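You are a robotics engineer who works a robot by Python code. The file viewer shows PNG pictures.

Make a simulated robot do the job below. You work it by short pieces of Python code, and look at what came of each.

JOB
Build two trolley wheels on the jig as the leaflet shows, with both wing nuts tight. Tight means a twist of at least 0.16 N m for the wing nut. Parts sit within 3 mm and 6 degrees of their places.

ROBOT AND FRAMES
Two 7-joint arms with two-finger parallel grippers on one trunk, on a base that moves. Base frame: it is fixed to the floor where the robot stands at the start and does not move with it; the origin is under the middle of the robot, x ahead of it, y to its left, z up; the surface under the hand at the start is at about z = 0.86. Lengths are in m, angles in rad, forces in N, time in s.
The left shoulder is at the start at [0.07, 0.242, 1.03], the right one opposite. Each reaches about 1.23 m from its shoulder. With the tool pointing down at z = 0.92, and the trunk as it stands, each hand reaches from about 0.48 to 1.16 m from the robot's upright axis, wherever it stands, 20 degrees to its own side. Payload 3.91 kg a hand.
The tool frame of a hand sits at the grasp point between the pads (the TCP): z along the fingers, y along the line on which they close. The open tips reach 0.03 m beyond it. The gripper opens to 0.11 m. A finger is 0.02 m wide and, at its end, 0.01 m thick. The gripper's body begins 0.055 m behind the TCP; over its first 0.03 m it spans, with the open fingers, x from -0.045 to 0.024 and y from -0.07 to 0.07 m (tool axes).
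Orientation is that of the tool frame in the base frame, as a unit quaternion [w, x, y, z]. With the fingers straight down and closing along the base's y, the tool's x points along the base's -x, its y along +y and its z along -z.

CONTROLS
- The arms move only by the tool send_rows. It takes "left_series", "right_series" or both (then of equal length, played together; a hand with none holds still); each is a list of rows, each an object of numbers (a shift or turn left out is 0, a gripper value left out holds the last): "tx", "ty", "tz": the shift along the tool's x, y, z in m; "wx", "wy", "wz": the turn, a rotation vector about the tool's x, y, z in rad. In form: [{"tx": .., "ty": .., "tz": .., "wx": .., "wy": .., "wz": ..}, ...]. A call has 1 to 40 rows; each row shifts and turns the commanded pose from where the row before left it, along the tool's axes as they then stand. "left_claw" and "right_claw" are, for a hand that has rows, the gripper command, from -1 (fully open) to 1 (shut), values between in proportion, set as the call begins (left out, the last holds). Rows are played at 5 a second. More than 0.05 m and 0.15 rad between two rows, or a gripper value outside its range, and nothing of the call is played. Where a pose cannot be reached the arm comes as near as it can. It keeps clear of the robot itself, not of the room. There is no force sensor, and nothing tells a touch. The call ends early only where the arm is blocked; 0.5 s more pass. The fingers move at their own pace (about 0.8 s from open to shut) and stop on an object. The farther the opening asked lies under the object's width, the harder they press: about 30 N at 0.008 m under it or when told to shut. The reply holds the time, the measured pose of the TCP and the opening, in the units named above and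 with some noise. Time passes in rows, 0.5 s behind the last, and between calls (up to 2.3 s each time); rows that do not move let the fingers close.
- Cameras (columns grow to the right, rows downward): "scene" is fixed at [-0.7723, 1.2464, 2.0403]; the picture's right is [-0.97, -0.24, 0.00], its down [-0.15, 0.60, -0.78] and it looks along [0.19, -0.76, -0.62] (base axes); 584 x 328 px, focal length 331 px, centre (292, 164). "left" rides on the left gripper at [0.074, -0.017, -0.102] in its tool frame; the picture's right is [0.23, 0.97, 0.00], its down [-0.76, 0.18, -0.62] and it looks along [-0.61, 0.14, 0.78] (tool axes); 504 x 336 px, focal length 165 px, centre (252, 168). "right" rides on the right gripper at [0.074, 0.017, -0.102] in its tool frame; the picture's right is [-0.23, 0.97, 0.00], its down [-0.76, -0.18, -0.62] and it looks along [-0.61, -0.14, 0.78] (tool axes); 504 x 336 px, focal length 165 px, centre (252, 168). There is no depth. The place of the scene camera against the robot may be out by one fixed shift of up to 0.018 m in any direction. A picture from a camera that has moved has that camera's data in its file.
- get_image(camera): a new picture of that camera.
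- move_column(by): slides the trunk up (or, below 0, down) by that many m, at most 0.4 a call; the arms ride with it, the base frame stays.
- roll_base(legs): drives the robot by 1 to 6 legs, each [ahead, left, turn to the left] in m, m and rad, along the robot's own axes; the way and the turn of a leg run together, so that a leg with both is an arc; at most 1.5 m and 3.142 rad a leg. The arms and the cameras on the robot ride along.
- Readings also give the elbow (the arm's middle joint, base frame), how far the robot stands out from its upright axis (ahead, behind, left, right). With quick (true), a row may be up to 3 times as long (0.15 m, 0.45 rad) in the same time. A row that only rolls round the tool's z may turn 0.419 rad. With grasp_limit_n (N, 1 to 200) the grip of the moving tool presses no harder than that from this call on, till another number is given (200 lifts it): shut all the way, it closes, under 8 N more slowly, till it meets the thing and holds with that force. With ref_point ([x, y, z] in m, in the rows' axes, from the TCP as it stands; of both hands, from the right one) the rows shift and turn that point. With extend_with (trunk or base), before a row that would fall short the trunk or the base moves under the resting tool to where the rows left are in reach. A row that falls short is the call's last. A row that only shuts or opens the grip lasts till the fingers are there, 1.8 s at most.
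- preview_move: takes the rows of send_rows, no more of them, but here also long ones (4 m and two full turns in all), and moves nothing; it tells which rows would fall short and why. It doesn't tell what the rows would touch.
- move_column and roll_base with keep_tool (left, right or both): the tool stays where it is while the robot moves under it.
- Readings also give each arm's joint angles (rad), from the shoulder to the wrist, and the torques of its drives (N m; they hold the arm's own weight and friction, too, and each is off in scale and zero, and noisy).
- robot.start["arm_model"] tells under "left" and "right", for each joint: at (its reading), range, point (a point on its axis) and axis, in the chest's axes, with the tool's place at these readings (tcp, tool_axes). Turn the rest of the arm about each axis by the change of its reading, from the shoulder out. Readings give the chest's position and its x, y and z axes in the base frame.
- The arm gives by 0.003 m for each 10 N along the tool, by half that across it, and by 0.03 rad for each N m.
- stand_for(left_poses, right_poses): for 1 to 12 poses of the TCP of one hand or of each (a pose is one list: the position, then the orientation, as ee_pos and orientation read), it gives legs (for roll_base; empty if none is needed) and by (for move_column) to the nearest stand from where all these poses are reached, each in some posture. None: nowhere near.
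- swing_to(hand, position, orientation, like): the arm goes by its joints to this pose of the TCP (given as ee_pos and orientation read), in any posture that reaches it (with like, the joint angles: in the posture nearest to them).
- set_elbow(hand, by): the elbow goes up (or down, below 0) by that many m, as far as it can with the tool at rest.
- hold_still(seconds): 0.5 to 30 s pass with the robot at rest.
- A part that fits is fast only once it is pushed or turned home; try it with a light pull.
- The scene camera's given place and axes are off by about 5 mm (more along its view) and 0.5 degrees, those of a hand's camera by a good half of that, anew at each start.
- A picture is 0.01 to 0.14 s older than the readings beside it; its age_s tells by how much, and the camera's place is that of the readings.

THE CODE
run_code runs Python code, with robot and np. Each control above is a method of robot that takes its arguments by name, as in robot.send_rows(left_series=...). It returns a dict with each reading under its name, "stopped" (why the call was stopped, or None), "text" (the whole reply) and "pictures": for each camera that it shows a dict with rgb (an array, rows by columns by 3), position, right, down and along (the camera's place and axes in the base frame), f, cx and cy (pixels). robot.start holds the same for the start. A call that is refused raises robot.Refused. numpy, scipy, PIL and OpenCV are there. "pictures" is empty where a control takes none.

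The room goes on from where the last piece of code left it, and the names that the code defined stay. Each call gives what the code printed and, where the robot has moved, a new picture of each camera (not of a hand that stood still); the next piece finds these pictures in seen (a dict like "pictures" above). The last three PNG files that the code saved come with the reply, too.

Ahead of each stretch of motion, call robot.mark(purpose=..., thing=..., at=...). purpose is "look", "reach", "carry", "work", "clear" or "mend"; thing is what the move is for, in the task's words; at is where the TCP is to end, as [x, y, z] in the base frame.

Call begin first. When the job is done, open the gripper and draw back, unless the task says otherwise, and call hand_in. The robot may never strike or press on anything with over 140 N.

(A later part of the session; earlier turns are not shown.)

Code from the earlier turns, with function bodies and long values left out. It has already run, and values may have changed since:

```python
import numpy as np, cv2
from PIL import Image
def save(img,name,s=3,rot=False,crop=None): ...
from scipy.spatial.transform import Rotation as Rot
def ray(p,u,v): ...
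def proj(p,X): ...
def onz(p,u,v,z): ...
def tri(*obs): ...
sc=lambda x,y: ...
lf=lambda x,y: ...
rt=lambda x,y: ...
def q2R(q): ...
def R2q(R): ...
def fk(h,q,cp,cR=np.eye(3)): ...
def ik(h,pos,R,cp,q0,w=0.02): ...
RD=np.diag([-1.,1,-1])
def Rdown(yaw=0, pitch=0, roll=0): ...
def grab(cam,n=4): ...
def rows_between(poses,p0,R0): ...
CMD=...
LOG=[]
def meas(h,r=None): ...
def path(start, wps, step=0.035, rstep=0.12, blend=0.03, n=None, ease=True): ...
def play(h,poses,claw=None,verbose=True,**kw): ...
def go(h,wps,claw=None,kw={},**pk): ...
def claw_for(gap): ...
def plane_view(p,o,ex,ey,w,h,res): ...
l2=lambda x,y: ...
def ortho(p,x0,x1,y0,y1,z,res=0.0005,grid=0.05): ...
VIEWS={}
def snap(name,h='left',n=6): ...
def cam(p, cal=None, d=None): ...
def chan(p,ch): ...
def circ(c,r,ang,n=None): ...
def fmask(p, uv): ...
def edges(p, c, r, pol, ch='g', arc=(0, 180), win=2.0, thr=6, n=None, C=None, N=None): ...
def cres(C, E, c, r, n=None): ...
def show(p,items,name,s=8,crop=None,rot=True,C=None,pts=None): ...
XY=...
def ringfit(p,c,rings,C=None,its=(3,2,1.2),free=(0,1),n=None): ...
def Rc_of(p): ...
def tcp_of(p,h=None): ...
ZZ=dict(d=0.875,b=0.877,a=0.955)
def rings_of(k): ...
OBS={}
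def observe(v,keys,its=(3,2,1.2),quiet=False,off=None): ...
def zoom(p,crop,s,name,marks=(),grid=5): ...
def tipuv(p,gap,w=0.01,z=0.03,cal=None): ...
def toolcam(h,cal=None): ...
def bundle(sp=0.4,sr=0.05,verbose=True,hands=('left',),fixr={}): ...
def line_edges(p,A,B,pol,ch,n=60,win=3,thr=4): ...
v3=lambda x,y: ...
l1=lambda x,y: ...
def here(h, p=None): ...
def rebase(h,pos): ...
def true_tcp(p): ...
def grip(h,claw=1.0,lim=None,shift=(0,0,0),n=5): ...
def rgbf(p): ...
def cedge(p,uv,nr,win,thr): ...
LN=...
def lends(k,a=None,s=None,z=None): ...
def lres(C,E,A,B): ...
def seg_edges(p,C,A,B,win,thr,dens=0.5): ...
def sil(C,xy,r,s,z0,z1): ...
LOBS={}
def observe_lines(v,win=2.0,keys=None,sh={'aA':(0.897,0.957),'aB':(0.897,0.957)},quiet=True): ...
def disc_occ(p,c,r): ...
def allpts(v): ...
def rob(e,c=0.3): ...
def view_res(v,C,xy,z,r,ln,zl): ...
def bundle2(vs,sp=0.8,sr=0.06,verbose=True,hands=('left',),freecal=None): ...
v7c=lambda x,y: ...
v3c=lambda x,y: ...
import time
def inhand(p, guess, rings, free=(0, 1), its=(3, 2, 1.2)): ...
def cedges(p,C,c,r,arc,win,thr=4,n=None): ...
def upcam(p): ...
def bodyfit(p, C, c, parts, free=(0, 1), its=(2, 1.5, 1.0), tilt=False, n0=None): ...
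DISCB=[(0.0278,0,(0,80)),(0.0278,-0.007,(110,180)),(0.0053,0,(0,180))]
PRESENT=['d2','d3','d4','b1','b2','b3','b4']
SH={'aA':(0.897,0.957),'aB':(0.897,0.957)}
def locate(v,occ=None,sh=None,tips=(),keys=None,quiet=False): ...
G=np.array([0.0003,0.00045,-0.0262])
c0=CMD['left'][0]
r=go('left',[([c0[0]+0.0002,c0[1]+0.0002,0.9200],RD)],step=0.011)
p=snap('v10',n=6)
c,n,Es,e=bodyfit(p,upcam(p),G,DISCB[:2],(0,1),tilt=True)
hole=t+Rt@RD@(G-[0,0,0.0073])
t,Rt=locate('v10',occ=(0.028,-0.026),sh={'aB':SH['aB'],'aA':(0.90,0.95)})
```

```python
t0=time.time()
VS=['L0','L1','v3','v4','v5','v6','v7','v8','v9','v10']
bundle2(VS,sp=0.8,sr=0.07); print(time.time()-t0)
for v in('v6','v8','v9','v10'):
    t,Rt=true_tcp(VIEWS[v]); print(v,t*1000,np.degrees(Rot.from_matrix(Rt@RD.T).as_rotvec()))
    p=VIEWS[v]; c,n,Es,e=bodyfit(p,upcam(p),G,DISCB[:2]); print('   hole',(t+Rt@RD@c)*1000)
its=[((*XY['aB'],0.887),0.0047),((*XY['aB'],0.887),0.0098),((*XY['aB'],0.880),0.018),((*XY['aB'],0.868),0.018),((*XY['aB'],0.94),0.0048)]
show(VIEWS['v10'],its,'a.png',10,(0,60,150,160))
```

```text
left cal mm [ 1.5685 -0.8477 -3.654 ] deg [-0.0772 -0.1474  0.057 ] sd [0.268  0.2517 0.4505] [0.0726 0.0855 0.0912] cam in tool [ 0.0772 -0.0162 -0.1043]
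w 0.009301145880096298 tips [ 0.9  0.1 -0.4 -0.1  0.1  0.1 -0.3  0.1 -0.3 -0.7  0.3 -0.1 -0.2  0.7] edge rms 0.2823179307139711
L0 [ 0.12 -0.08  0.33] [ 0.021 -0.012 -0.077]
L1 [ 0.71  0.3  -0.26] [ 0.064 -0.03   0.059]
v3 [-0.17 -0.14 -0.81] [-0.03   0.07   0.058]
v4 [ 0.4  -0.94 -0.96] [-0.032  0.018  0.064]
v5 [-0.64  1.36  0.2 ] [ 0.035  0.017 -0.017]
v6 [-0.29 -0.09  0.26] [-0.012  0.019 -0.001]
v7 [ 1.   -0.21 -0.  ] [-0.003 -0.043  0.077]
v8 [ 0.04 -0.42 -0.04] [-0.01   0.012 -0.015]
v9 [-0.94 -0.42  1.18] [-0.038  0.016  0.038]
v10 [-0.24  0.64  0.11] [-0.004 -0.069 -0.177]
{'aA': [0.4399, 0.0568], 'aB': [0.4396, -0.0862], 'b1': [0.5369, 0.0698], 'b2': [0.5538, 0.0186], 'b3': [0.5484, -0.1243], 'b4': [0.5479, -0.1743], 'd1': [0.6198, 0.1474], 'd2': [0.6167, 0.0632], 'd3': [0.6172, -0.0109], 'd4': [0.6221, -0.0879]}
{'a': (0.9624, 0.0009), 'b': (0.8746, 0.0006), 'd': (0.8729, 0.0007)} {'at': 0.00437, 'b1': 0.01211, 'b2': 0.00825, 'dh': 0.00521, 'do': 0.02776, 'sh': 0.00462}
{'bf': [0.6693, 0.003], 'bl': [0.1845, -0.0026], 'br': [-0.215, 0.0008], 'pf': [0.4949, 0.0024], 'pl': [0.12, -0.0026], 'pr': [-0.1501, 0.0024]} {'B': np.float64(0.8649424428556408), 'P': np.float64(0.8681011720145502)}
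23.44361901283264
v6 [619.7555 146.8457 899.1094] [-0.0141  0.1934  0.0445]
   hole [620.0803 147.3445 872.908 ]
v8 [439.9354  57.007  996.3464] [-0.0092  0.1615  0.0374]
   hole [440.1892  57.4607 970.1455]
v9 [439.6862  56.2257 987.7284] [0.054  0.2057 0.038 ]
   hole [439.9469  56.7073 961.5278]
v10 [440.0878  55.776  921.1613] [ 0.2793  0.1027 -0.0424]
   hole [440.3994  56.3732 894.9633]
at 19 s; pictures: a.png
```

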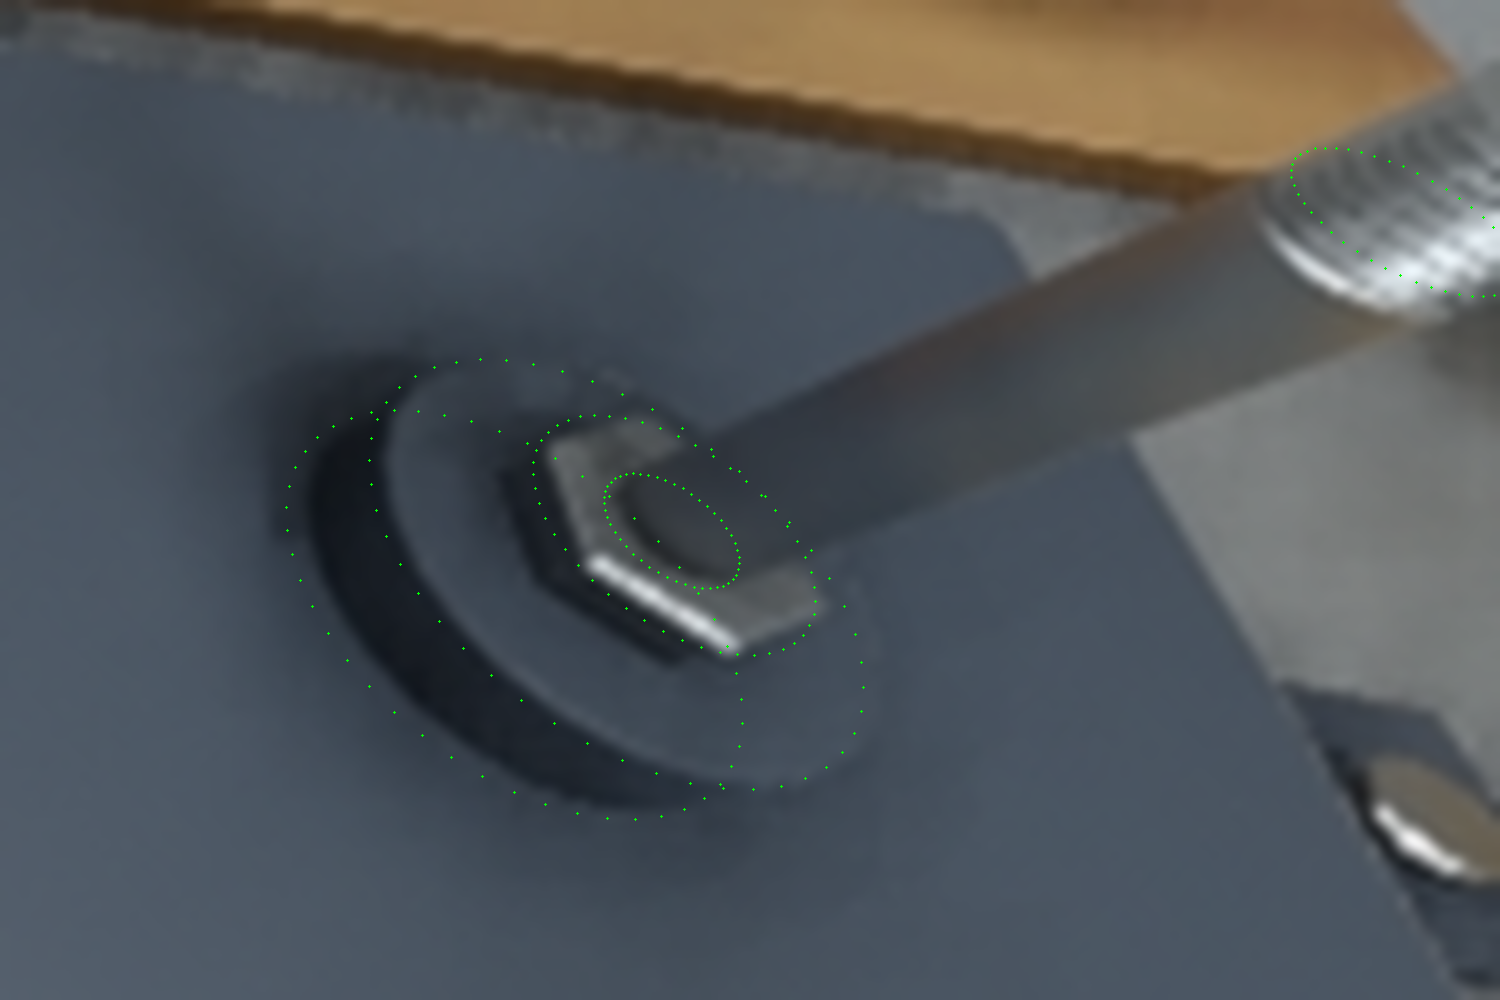

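```python
def release(h,gap,wps,hold=2,**pk):
    poses=[CMD[h]]*hold+path(CMD[h],wps,**pk); return play(h,poses,claw_for(gap))
c0=CMD['left'][0]
robot.mark(purpose="clear",thing="first grey disc",at=[0.485,0.062,0.95])
r=release('left',0.068,[(c0+[0,0,0.022],RD),([0.485,0.062,0.952],RD)],step=0.025,blend=0.015)
p=snap('v11',n=4)
robot.mark(purpose="reach",thing="first bearing",at=[0.537,0.070,0.897])
r=go('left',[([0.5375,0.069,0.935],RD),([0.5375,0.069,0.8968],RD)],claw=claw_for(0.044),step=0.022,blend=0.02)
p=snap('v12',n=6)
t,Rt=locate('v12',sh={})
print('b1-tcp',(np.r_[XY['b1'],ZZ['b']]-t)*1000)
show(p,[((*XY['b1'],ZZ['b']),0.015)],'a.png',5,(60,0,380,200))
locate('v11',sh={'aB':SH['aB']})
show(VIEWS['v11'],[((*XY['aA'],0.895),0.028),((*XY['aA'],ZZ['a']),0.0047)],'b.png',5,(60,0,380,200))
```

```text
left t 21.0 n 6 stop None pos [0.484  0.0634 0.9526] err mm [-1.   1.4  0.6] rot [0.34 0.11 0.23] gap 0.068
left t 22.6 n 6 stop None pos [0.5365 0.0694 0.8987] err mm [-1.   0.4  1.9] rot [ 0.11 -0.11  0.23] gap 0.0438
v12 tcp [536.18  69.4  899.19] -cmd [-1.32  0.4   2.39] rot [0.15 0.14 0.03] d [ 0.83 -0.01  0.23] [ 0.04  0.05 -0.02] sd [0.14 0.16 0.11] rms 0.41 ['d4', 'b2', 'b3', 'pf', 'pl', 'bf', 'bl']
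b1-tcp [  0.758    0.3532 -24.6147]
v11 tcp [483.94  63.1  953.35] -cmd [-1.06  1.1   1.35] rot [0.33 0.15 0.04] d [-0.98  0.25 -0.06] [-0.04 -0.08  0.09] sd [0.18 0.22 0.18] rms 0.27 ['b1', 'b2', 'b3', 'b4', 'pf', 'pl', 'pr', 'br', 'aB', 'aB']
at 23 s; pictures: scene, left, a.png, b.png
```

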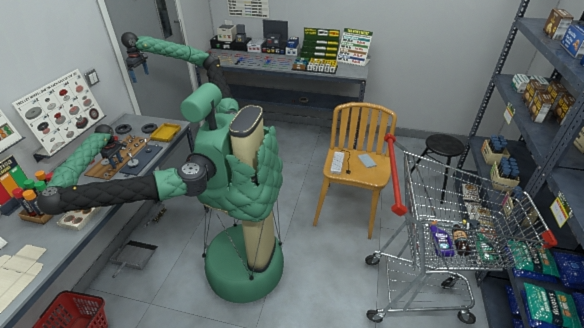

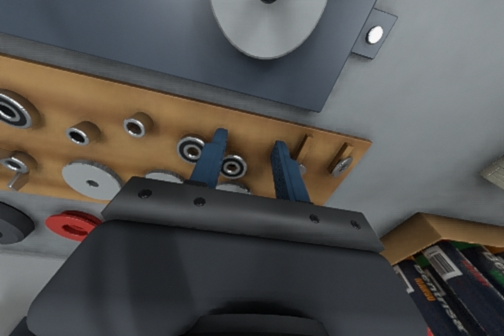

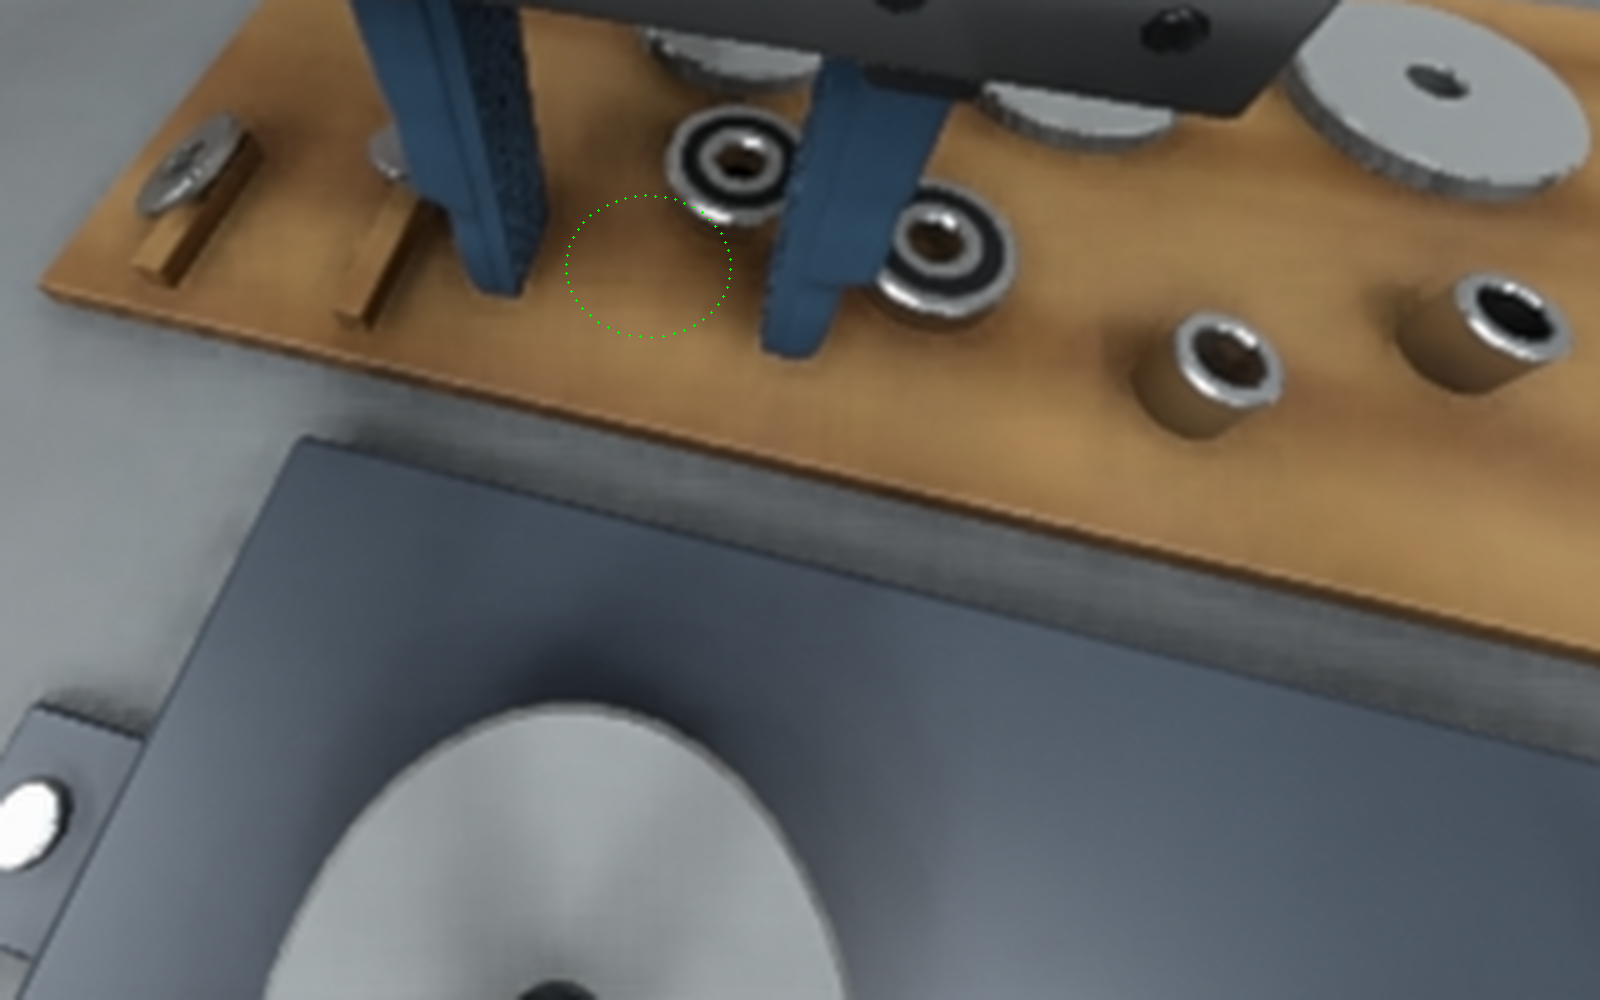

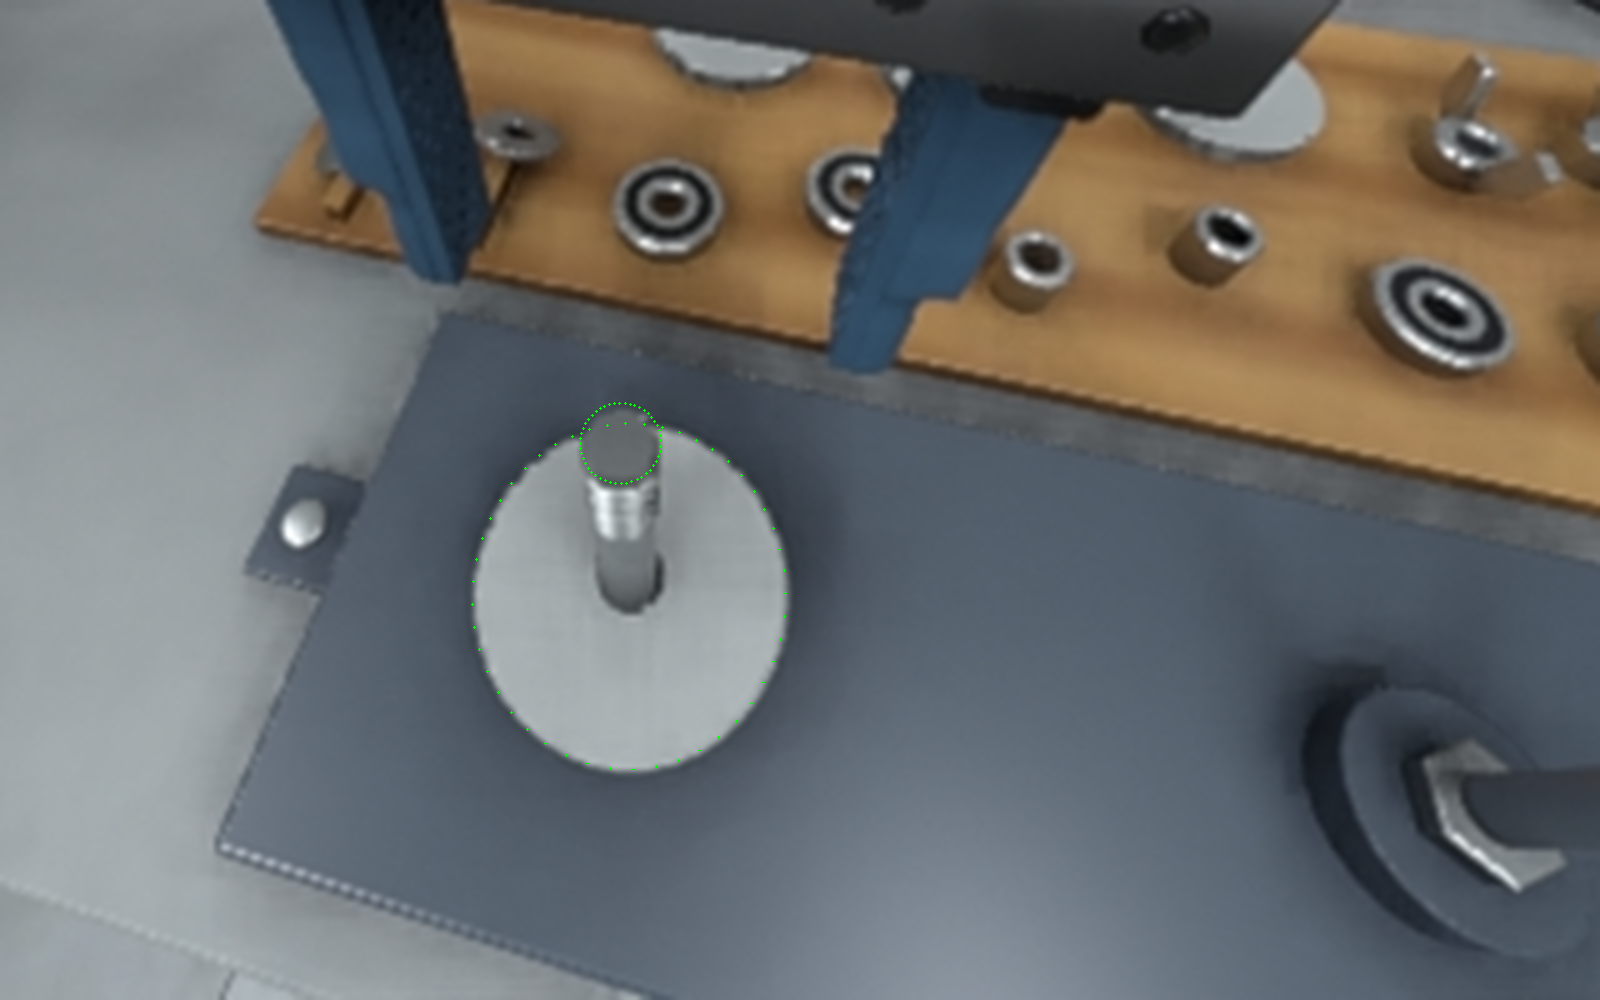

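```python
p=VIEWS['v12']; C=cam(p)
g=onz(C,380-740/5,200-163/5,ZZ['b']); print(g)
c,Es,e=ringfit(p,g,rings_of('b')); print(c,e,[len(E) for E in Es]); B1new=c
for k in('b2','b3'): print(k,ringfit(p,[*XY[k],ZZ['b']],rings_of('b'))[0],XY[k])
c,n,Es,e=bodyfit(p,C,[*XY['d2'],ZZ['d']],[(0.0278,-0.007,(120,180))]); print('d2',c,XY['d2'])
Image.fromarray(ortho(C,0.49,0.63,-0.1,0.2,0.8746,res=0.0002,grid=0.02)).save('a.png')
for h,c,r in LOG[-4:]: print(r['t'],r['chest position'],r['left_joint angles'],r['left_joint torques'])
```

```text
[0.5636 0.0571 0.8746]
[0.5644 0.0569 0.8746] 0.24795722841916298 [51, 44]
b2 [0.5539 0.0186 0.8746] (np.float64(0.5538332277276082), np.float64(0.018584256808174705))
b3 [ 0.5485 -0.1243  0.8746] (np.float64(0.5484055161254736), np.float64(-0.12430247292622745))
d2 [0.618  0.0634 0.8729] (np.float64(0.6167224287191695), np.float64(0.06315138522603485))
17.1 [-0.1128, -0.0019, 1.0301] [1.812, 0.675, -1.503, 2.203, -1.297, 1.634, -1.599] [42.1, -4.08, 13.47, -3.14, 0.42, 0.01, 0.05]
18.9 [-0.1139, -0.0005, 1.0266] [1.745, 0.677, -1.566, 2.231, -1.401, 1.581, -1.587] [41.6, -4.95, 13.27, -1.69, 0.41, -0.66, 0.07]
21.0 [-0.1137, -0.001, 1.0265] [1.772, 0.677, -1.545, 2.131, -1.363, 1.62, -1.681] [44.85, -2.89, 13.97, -2.75, 0.26, 0.19, 0.09]
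22.6 [-0.112, -0.001, 1.0307] [1.696, 0.672, -1.59, 2.042, -1.466, 1.576, -1.77] [43.2, -3.07, 13.22, 0.11, 0.68, 0.23, 0.05]
at 23 s; pictures: a.png
```

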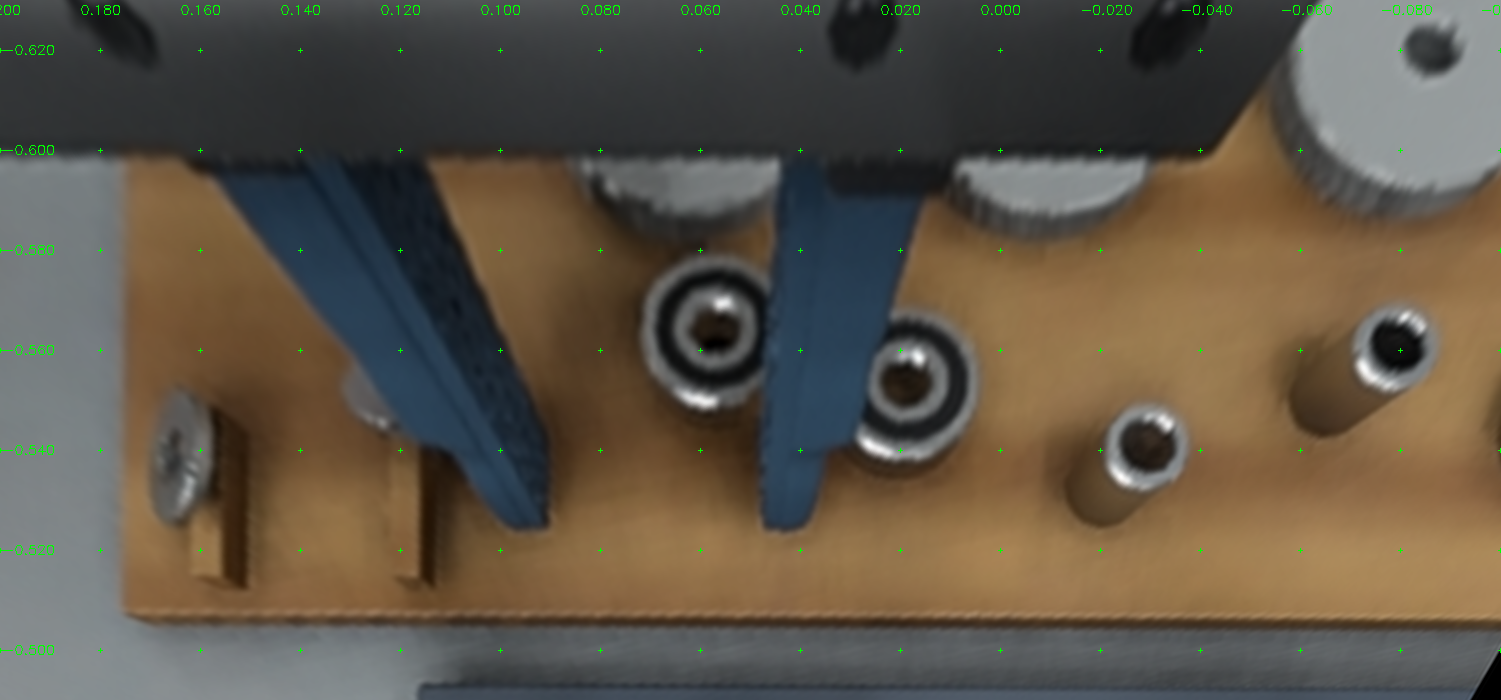

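```python
for k in [k for k in OBS if k[1]=='b1']: OBS.pop(k)
XY['b1']=tuple(B1new[:2])
c0=CMD['left'][0]; R40=Rdown(40); tgt=np.r_[XY['b1'],0.8968]+[0.001,-0.0005,0]
robot.mark(purpose="mend",thing="first bearing, which lies 3 cm from where it was",at=tgt.round(4).tolist())
r=go('left',[(c0+[0,0,0.02],RD),(tgt+[0,0,0.024],R40),(tgt,R40)],claw=claw_for(0.040),step=0.014,rstep=0.135,blend=0.008)
p=snap('v13',n=6)
t,Rt=locate('v13',sh={})
c,Es,e=ringfit(p,[*XY['b1'],ZZ['b']],rings_of('b')); print('b1',c,'in hand',(RD@Rt.T@(c-t))*1000)
show(p,[(c,0.015)],'a.png',5,(60,0,380,200))
```

```text
left t 24.9 n 10 stop None pos [0.5653 0.0566 0.898 ] err mm [-0.1  0.2  1.2] rot [ 0.    0.   -0.12] gap 0.0402
v13 tcp [564.79  55.2  898.8 ] -cmd [-0.64 -1.24  2.  ] rot [-0.1   0.06 -0.2 ] d [ 0.52 -0.25 -0.85] [ 0.05 -0.13  0.02] sd [0.16 0.15 0.11] rms 0.31 ['d2', 'd3', 'd4', 'b1', 'b2', 'pl', 'bf', 'bl']
b1 [0.5644 0.0568 0.8746] in hand [  0.7681   1.5442 -24.2231]
at 25 s; pictures: scene, left, a.png
```

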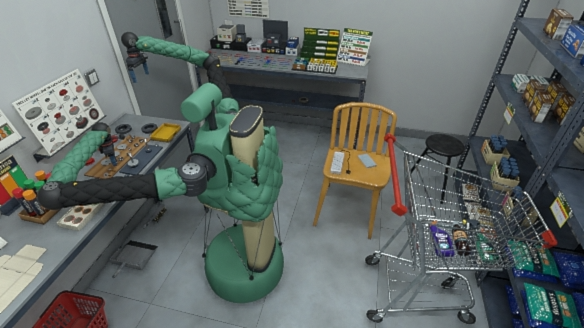

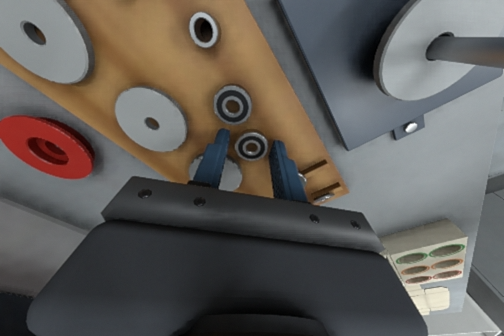

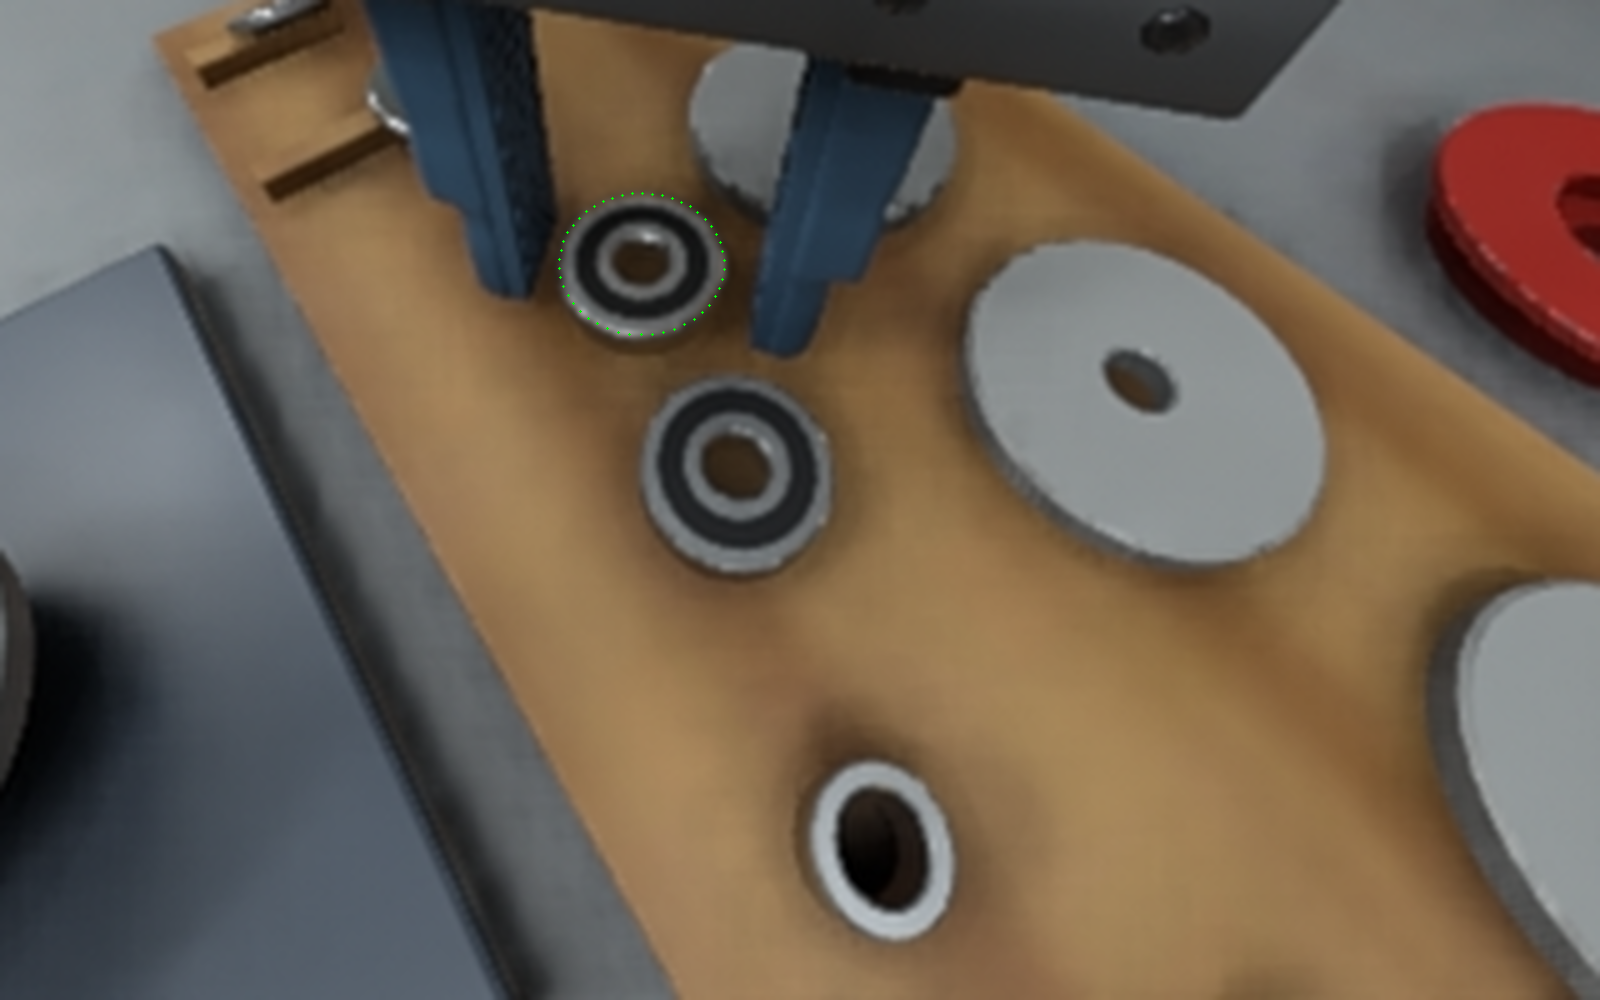

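```python
PRESENT.remove('b1')
r=grip('left',1.0,20,(0,0,0),n=3)
p=snap('v14',n=6)
t,Rt=locate('v14',sh={})
c,Es,e=ringfit(p,[*XY['b1'],ZZ['b']],rings_of('b')); G=RD@Rt.T@(c-t); print('b1',c,'in hand',G*1000,e)
```

```text
left t 26.3 n 3 stop None pos [0.5652 0.0564 0.898 ] err mm [-0.2 -0.   1.2] rot [ 0.    0.   -0.12] gap 0.029
v14 tcp [564.68  54.98 898.77] -cmd [-0.75 -1.46  1.97] rot [-0.14  0.09 -0.12] d [ 0.56 -0.27 -0.81] [ 0.02 -0.09  0.04] sd [0.16 0.17 0.11] rms 0.31 ['d2', 'd3', 'd4', 'b2', 'pl', 'bf']
b1 [0.5652 0.056  0.8746] in hand [  1.107    0.4206 -24.1912] 0.1561252065976807
at 26 s; pictures: scene, left
```

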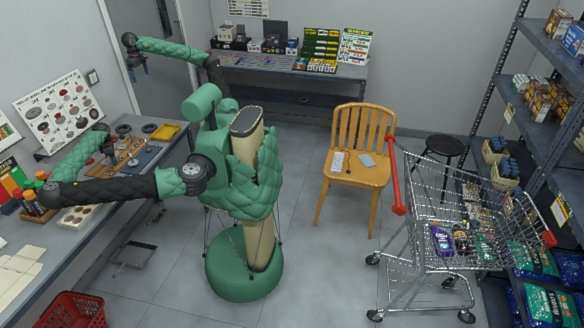

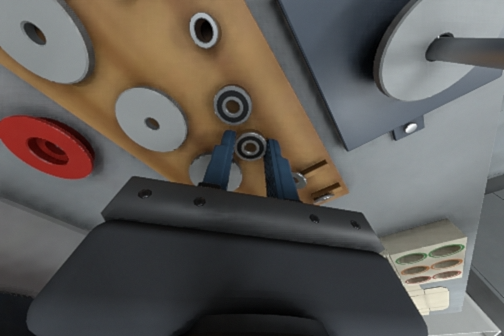

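```python
OFF=np.array([-0.0006,0.0012,0.0])
def over(ax,G,h,clear=0.004,R=RD):
    # command that puts the held part's bottom centre 'clear' above the axle's tip
    return np.r_[XY[ax],ZZ['a']+clear]-R@RD@(G-[0,0,h])-OFF
def carry(ax,G,h,clear=0.004,lift=0.045,step=0.03,via=None,R=RD):
    c0,R0=CMD['left']; tg=over(ax,G,h,clear,R)
    d=c0-tg; d[2]=0; d/=np.linalg.norm(d)
    wps=[(c0+[0,0,lift],R0)]+(via or [])+[(tg+d*0.022+[0,0,0.016],R),(tg,R)]
    ps=path(CMD['left'],wps,step=step,rstep=0.13,blend=0.025)
    ps=ps[:-1]+[(0.25*ps[-2][0]+0.75*ps[-1][0],ps[-1][1]),ps[-1]]
    return play('left',ps)
def align(v,ax,G,h,rad,sh):
    t,Rt=locate(v,occ=(rad,G[2]),sh=sh)
    e=t+Rt@RD@(G-[0,0,h])-np.r_[XY[ax],ZZ['a']]; print('hole-axle',(e*1000).round(2)); return e
robot.mark(purpose="carry",thing="first bearing onto the left axle",at=[0.439,0.056,0.929])
r=carry('aA',G,0.0092)
p=snap('v15',n=6)
c,Es,e,C=inhand(p,G,rings_of('b')); print('in hand',c*1000,e)
e=align('v15','aA',G,0.0092,0.015,{'aB':SH['aB']})
show(p,[((*XY['aA'],z),0.0047) for z in(ZZ['a'],0.895)],'a.png',10,(190,85,310,185))
```

```text
left t 28.7 n 10 stop None pos [0.4401 0.057  0.9987] err mm [ 0.7  1.8 -1.1] rot [-0.11  0.23  0.11] gap 0.0289
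in hand [  1.1037   0.433  -24.1912] 0.1593313561700838
v15 tcp [439.42  56.91 999.81] -cmd [0.05 1.74 0.05] rot [-0.08  0.41 -0.01] d [-0.25  1.07  0.16] [-0.03 -0.01 -0.03] sd [0.25 0.32 0.21] rms 0.26 ['b3', 'b4', 'pf', 'pl', 'pr', 'bl', 'br', 'aB', 'aB']
hole-axle [0.41 0.5  4.05]
at 29 s; pictures: scene, left, a.png
```

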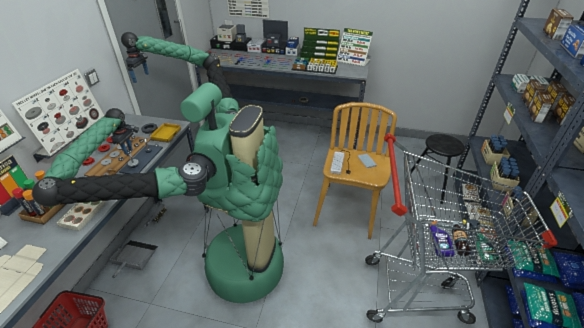

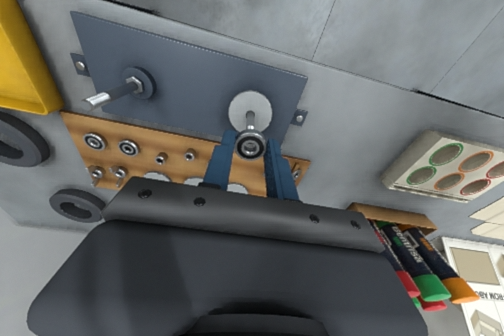

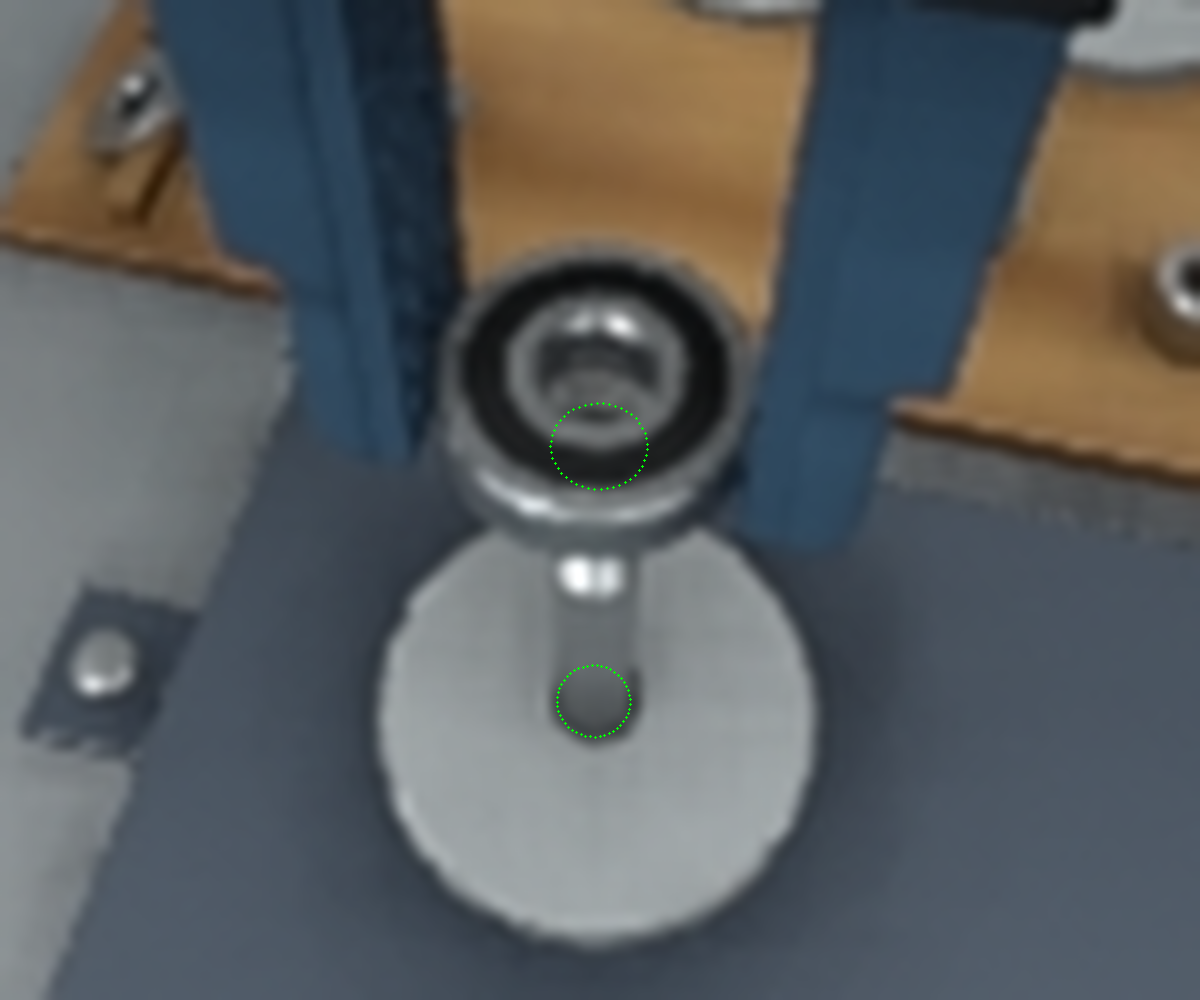

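```python
def thread_on(e,depth,gain=(1.0,0.8),n=4):
    c0,R0=CMD['left']; d=-np.array([e[0]*gain[0],e[1]*gain[1],0]); tot=e[2]+depth
    fr=np.linspace(0,1,n+1)[1:]**1.5
    return play('left',[(c0+d-[0,0,tot*f],R0) for f in fr])
r=thread_on(e,0.011)
p=snap('v16',n=4)
c,Es,e_,C=inhand(p,G,rings_of('b')); print('in hand',c*1000,e_)
e=align('v16','aA',G,0.0092,0.015,{'aB':SH['aB']}); print(r['left_joint torques'])
show(p,[],'a.png',10,(190,85,310,185))
```

```text
left t 29.9 n 4 stop None pos [0.439  0.0551 0.9829] err mm [ 0.   0.3 -1.8] rot [0.11 0.23 0.23] gap 0.0289
in hand [  1.1079   0.4493 -24.1912] 0.11763204849282188
v16 tcp [439.26  55.96 984.47] -cmd [ 0.3   1.19 -0.24] rot [0.18 0.35 0.03] d [-0.81  1.41 -0.03] [ 0.05 -0.01  0.02] sd [0.24 0.33 0.2 ] rms 0.29 ['b3', 'b4', 'pf', 'pl', 'pr', 'bl', 'br', 'aB', 'aB']
hole-axle [  0.28  -0.3  -11.29]
[42.6, -6.64, 13.27, -2.49, 0.76, -0.53, 0.12]
at 30 s; pictures: scene, left, a.png
```

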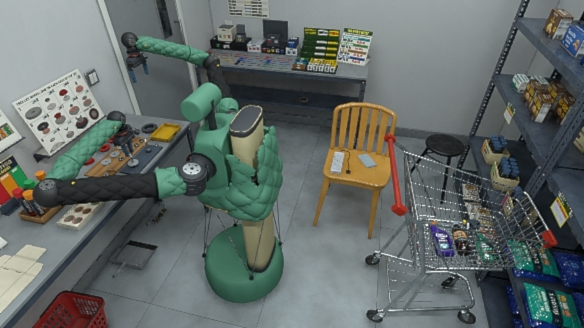

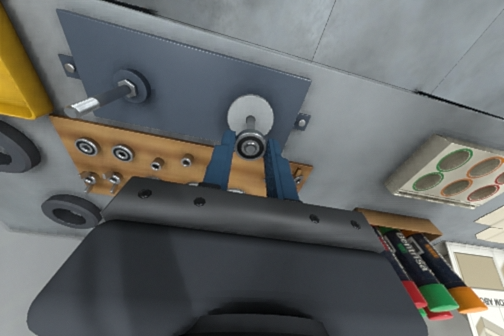

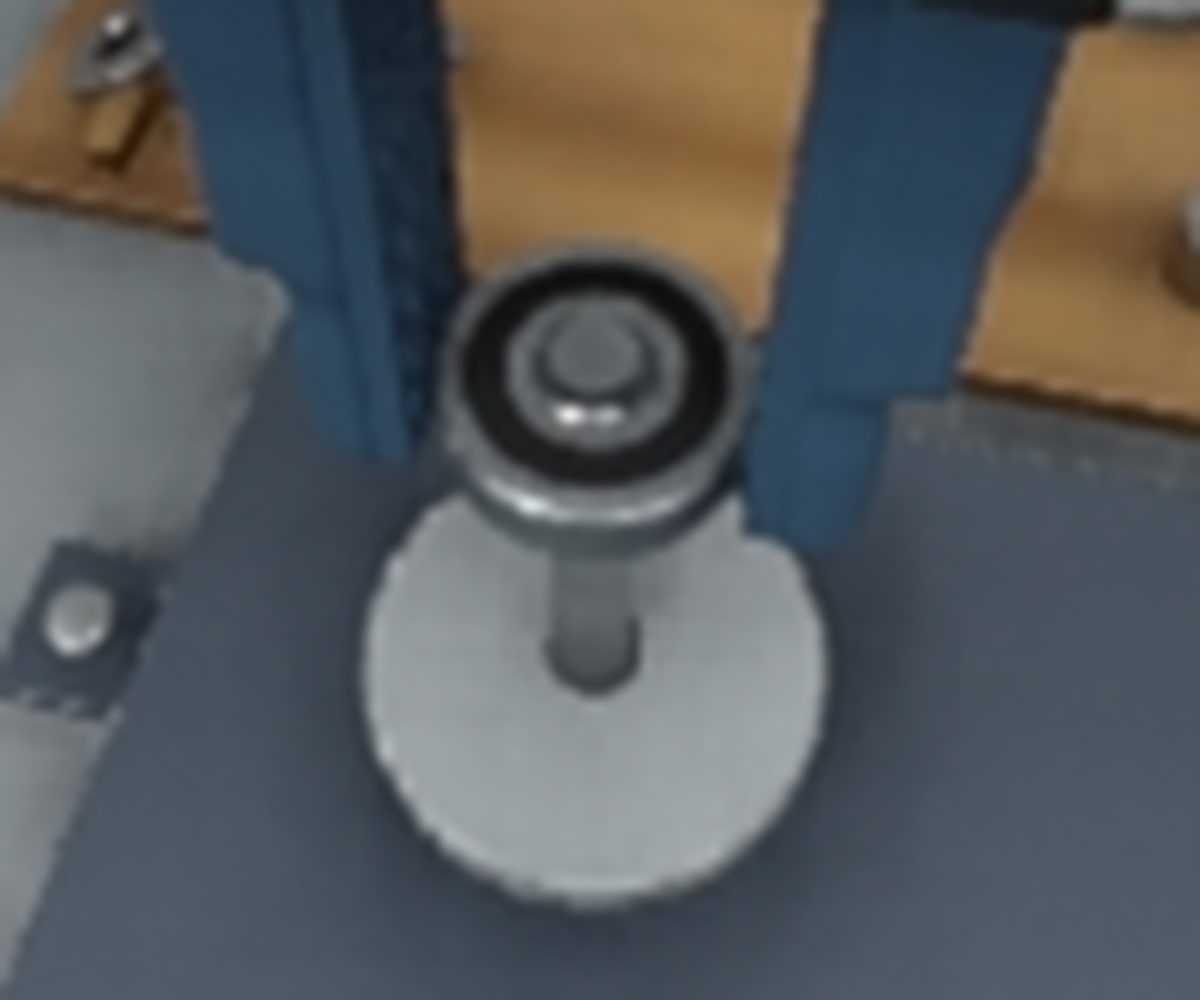

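```python
c0=CMD['left'][0]
r=go('left',[([c0[0]-0.0002,c0[1]+0.0008,0.9272],RD)],step=0.012)
p=snap('v17',n=4)
t,Rt=locate('v17',occ=(0.015,G[2]),sh={'aB':SH['aB']})
c,Es,e_,C=inhand(p,G,rings_of('b')); print('in hand',c*1000,e_,'top',(t+Rt@RD@c)*1000); print(r['left_joint torques'])
show(p,[],'a.png',10,(190,85,310,195))
im=[zoom(VIEWS['L0'],(160,92,250,158),9,None)[::-1,::-1],zoom(VIEWS['L0'],(70,72,160,138),9,None)[::-1,::-1]]
im2=[zoom(VIEWS['R0'],(395,42,495,108),8,None)[::-1,::-1],zoom(VIEWS['v5'],(0,145,100,211),8,None)[::-1,::-1]]
a=np.hstack(im); b=np.hstack(im2); Image.fromarray(np.vstack([a[:,:1600],b])).save('b.png')
```

```text
left t 31.3 n 6 stop None pos [0.4373 0.0553 0.9282] err mm [-1.5 -0.3  1. ] rot [-0.11  0.    0.23] gap 0.0289
v17 tcp [437.94  56.38 929.3 ] -cmd [-0.82  0.81  2.1 ] rot [-0.01  0.26 -0.07] d [-0.42  1.38 -0.06] [ 0.03  0.02 -0.1 ] sd [0.19 0.24 0.16] rms 0.26 ['b3', 'b4', 'pf', 'pl', 'pr', 'br', 'aB', 'aB']
in hand [  2.3285   0.4799 -24.1912] 0.19206704427799934 top [440.161   56.8496 905.0996]
[38.48, -5.06, 10.52, -1.07, 0.8, -0.2, -0.03]
at 31 s; pictures: scene, left, a.png, b.png
```

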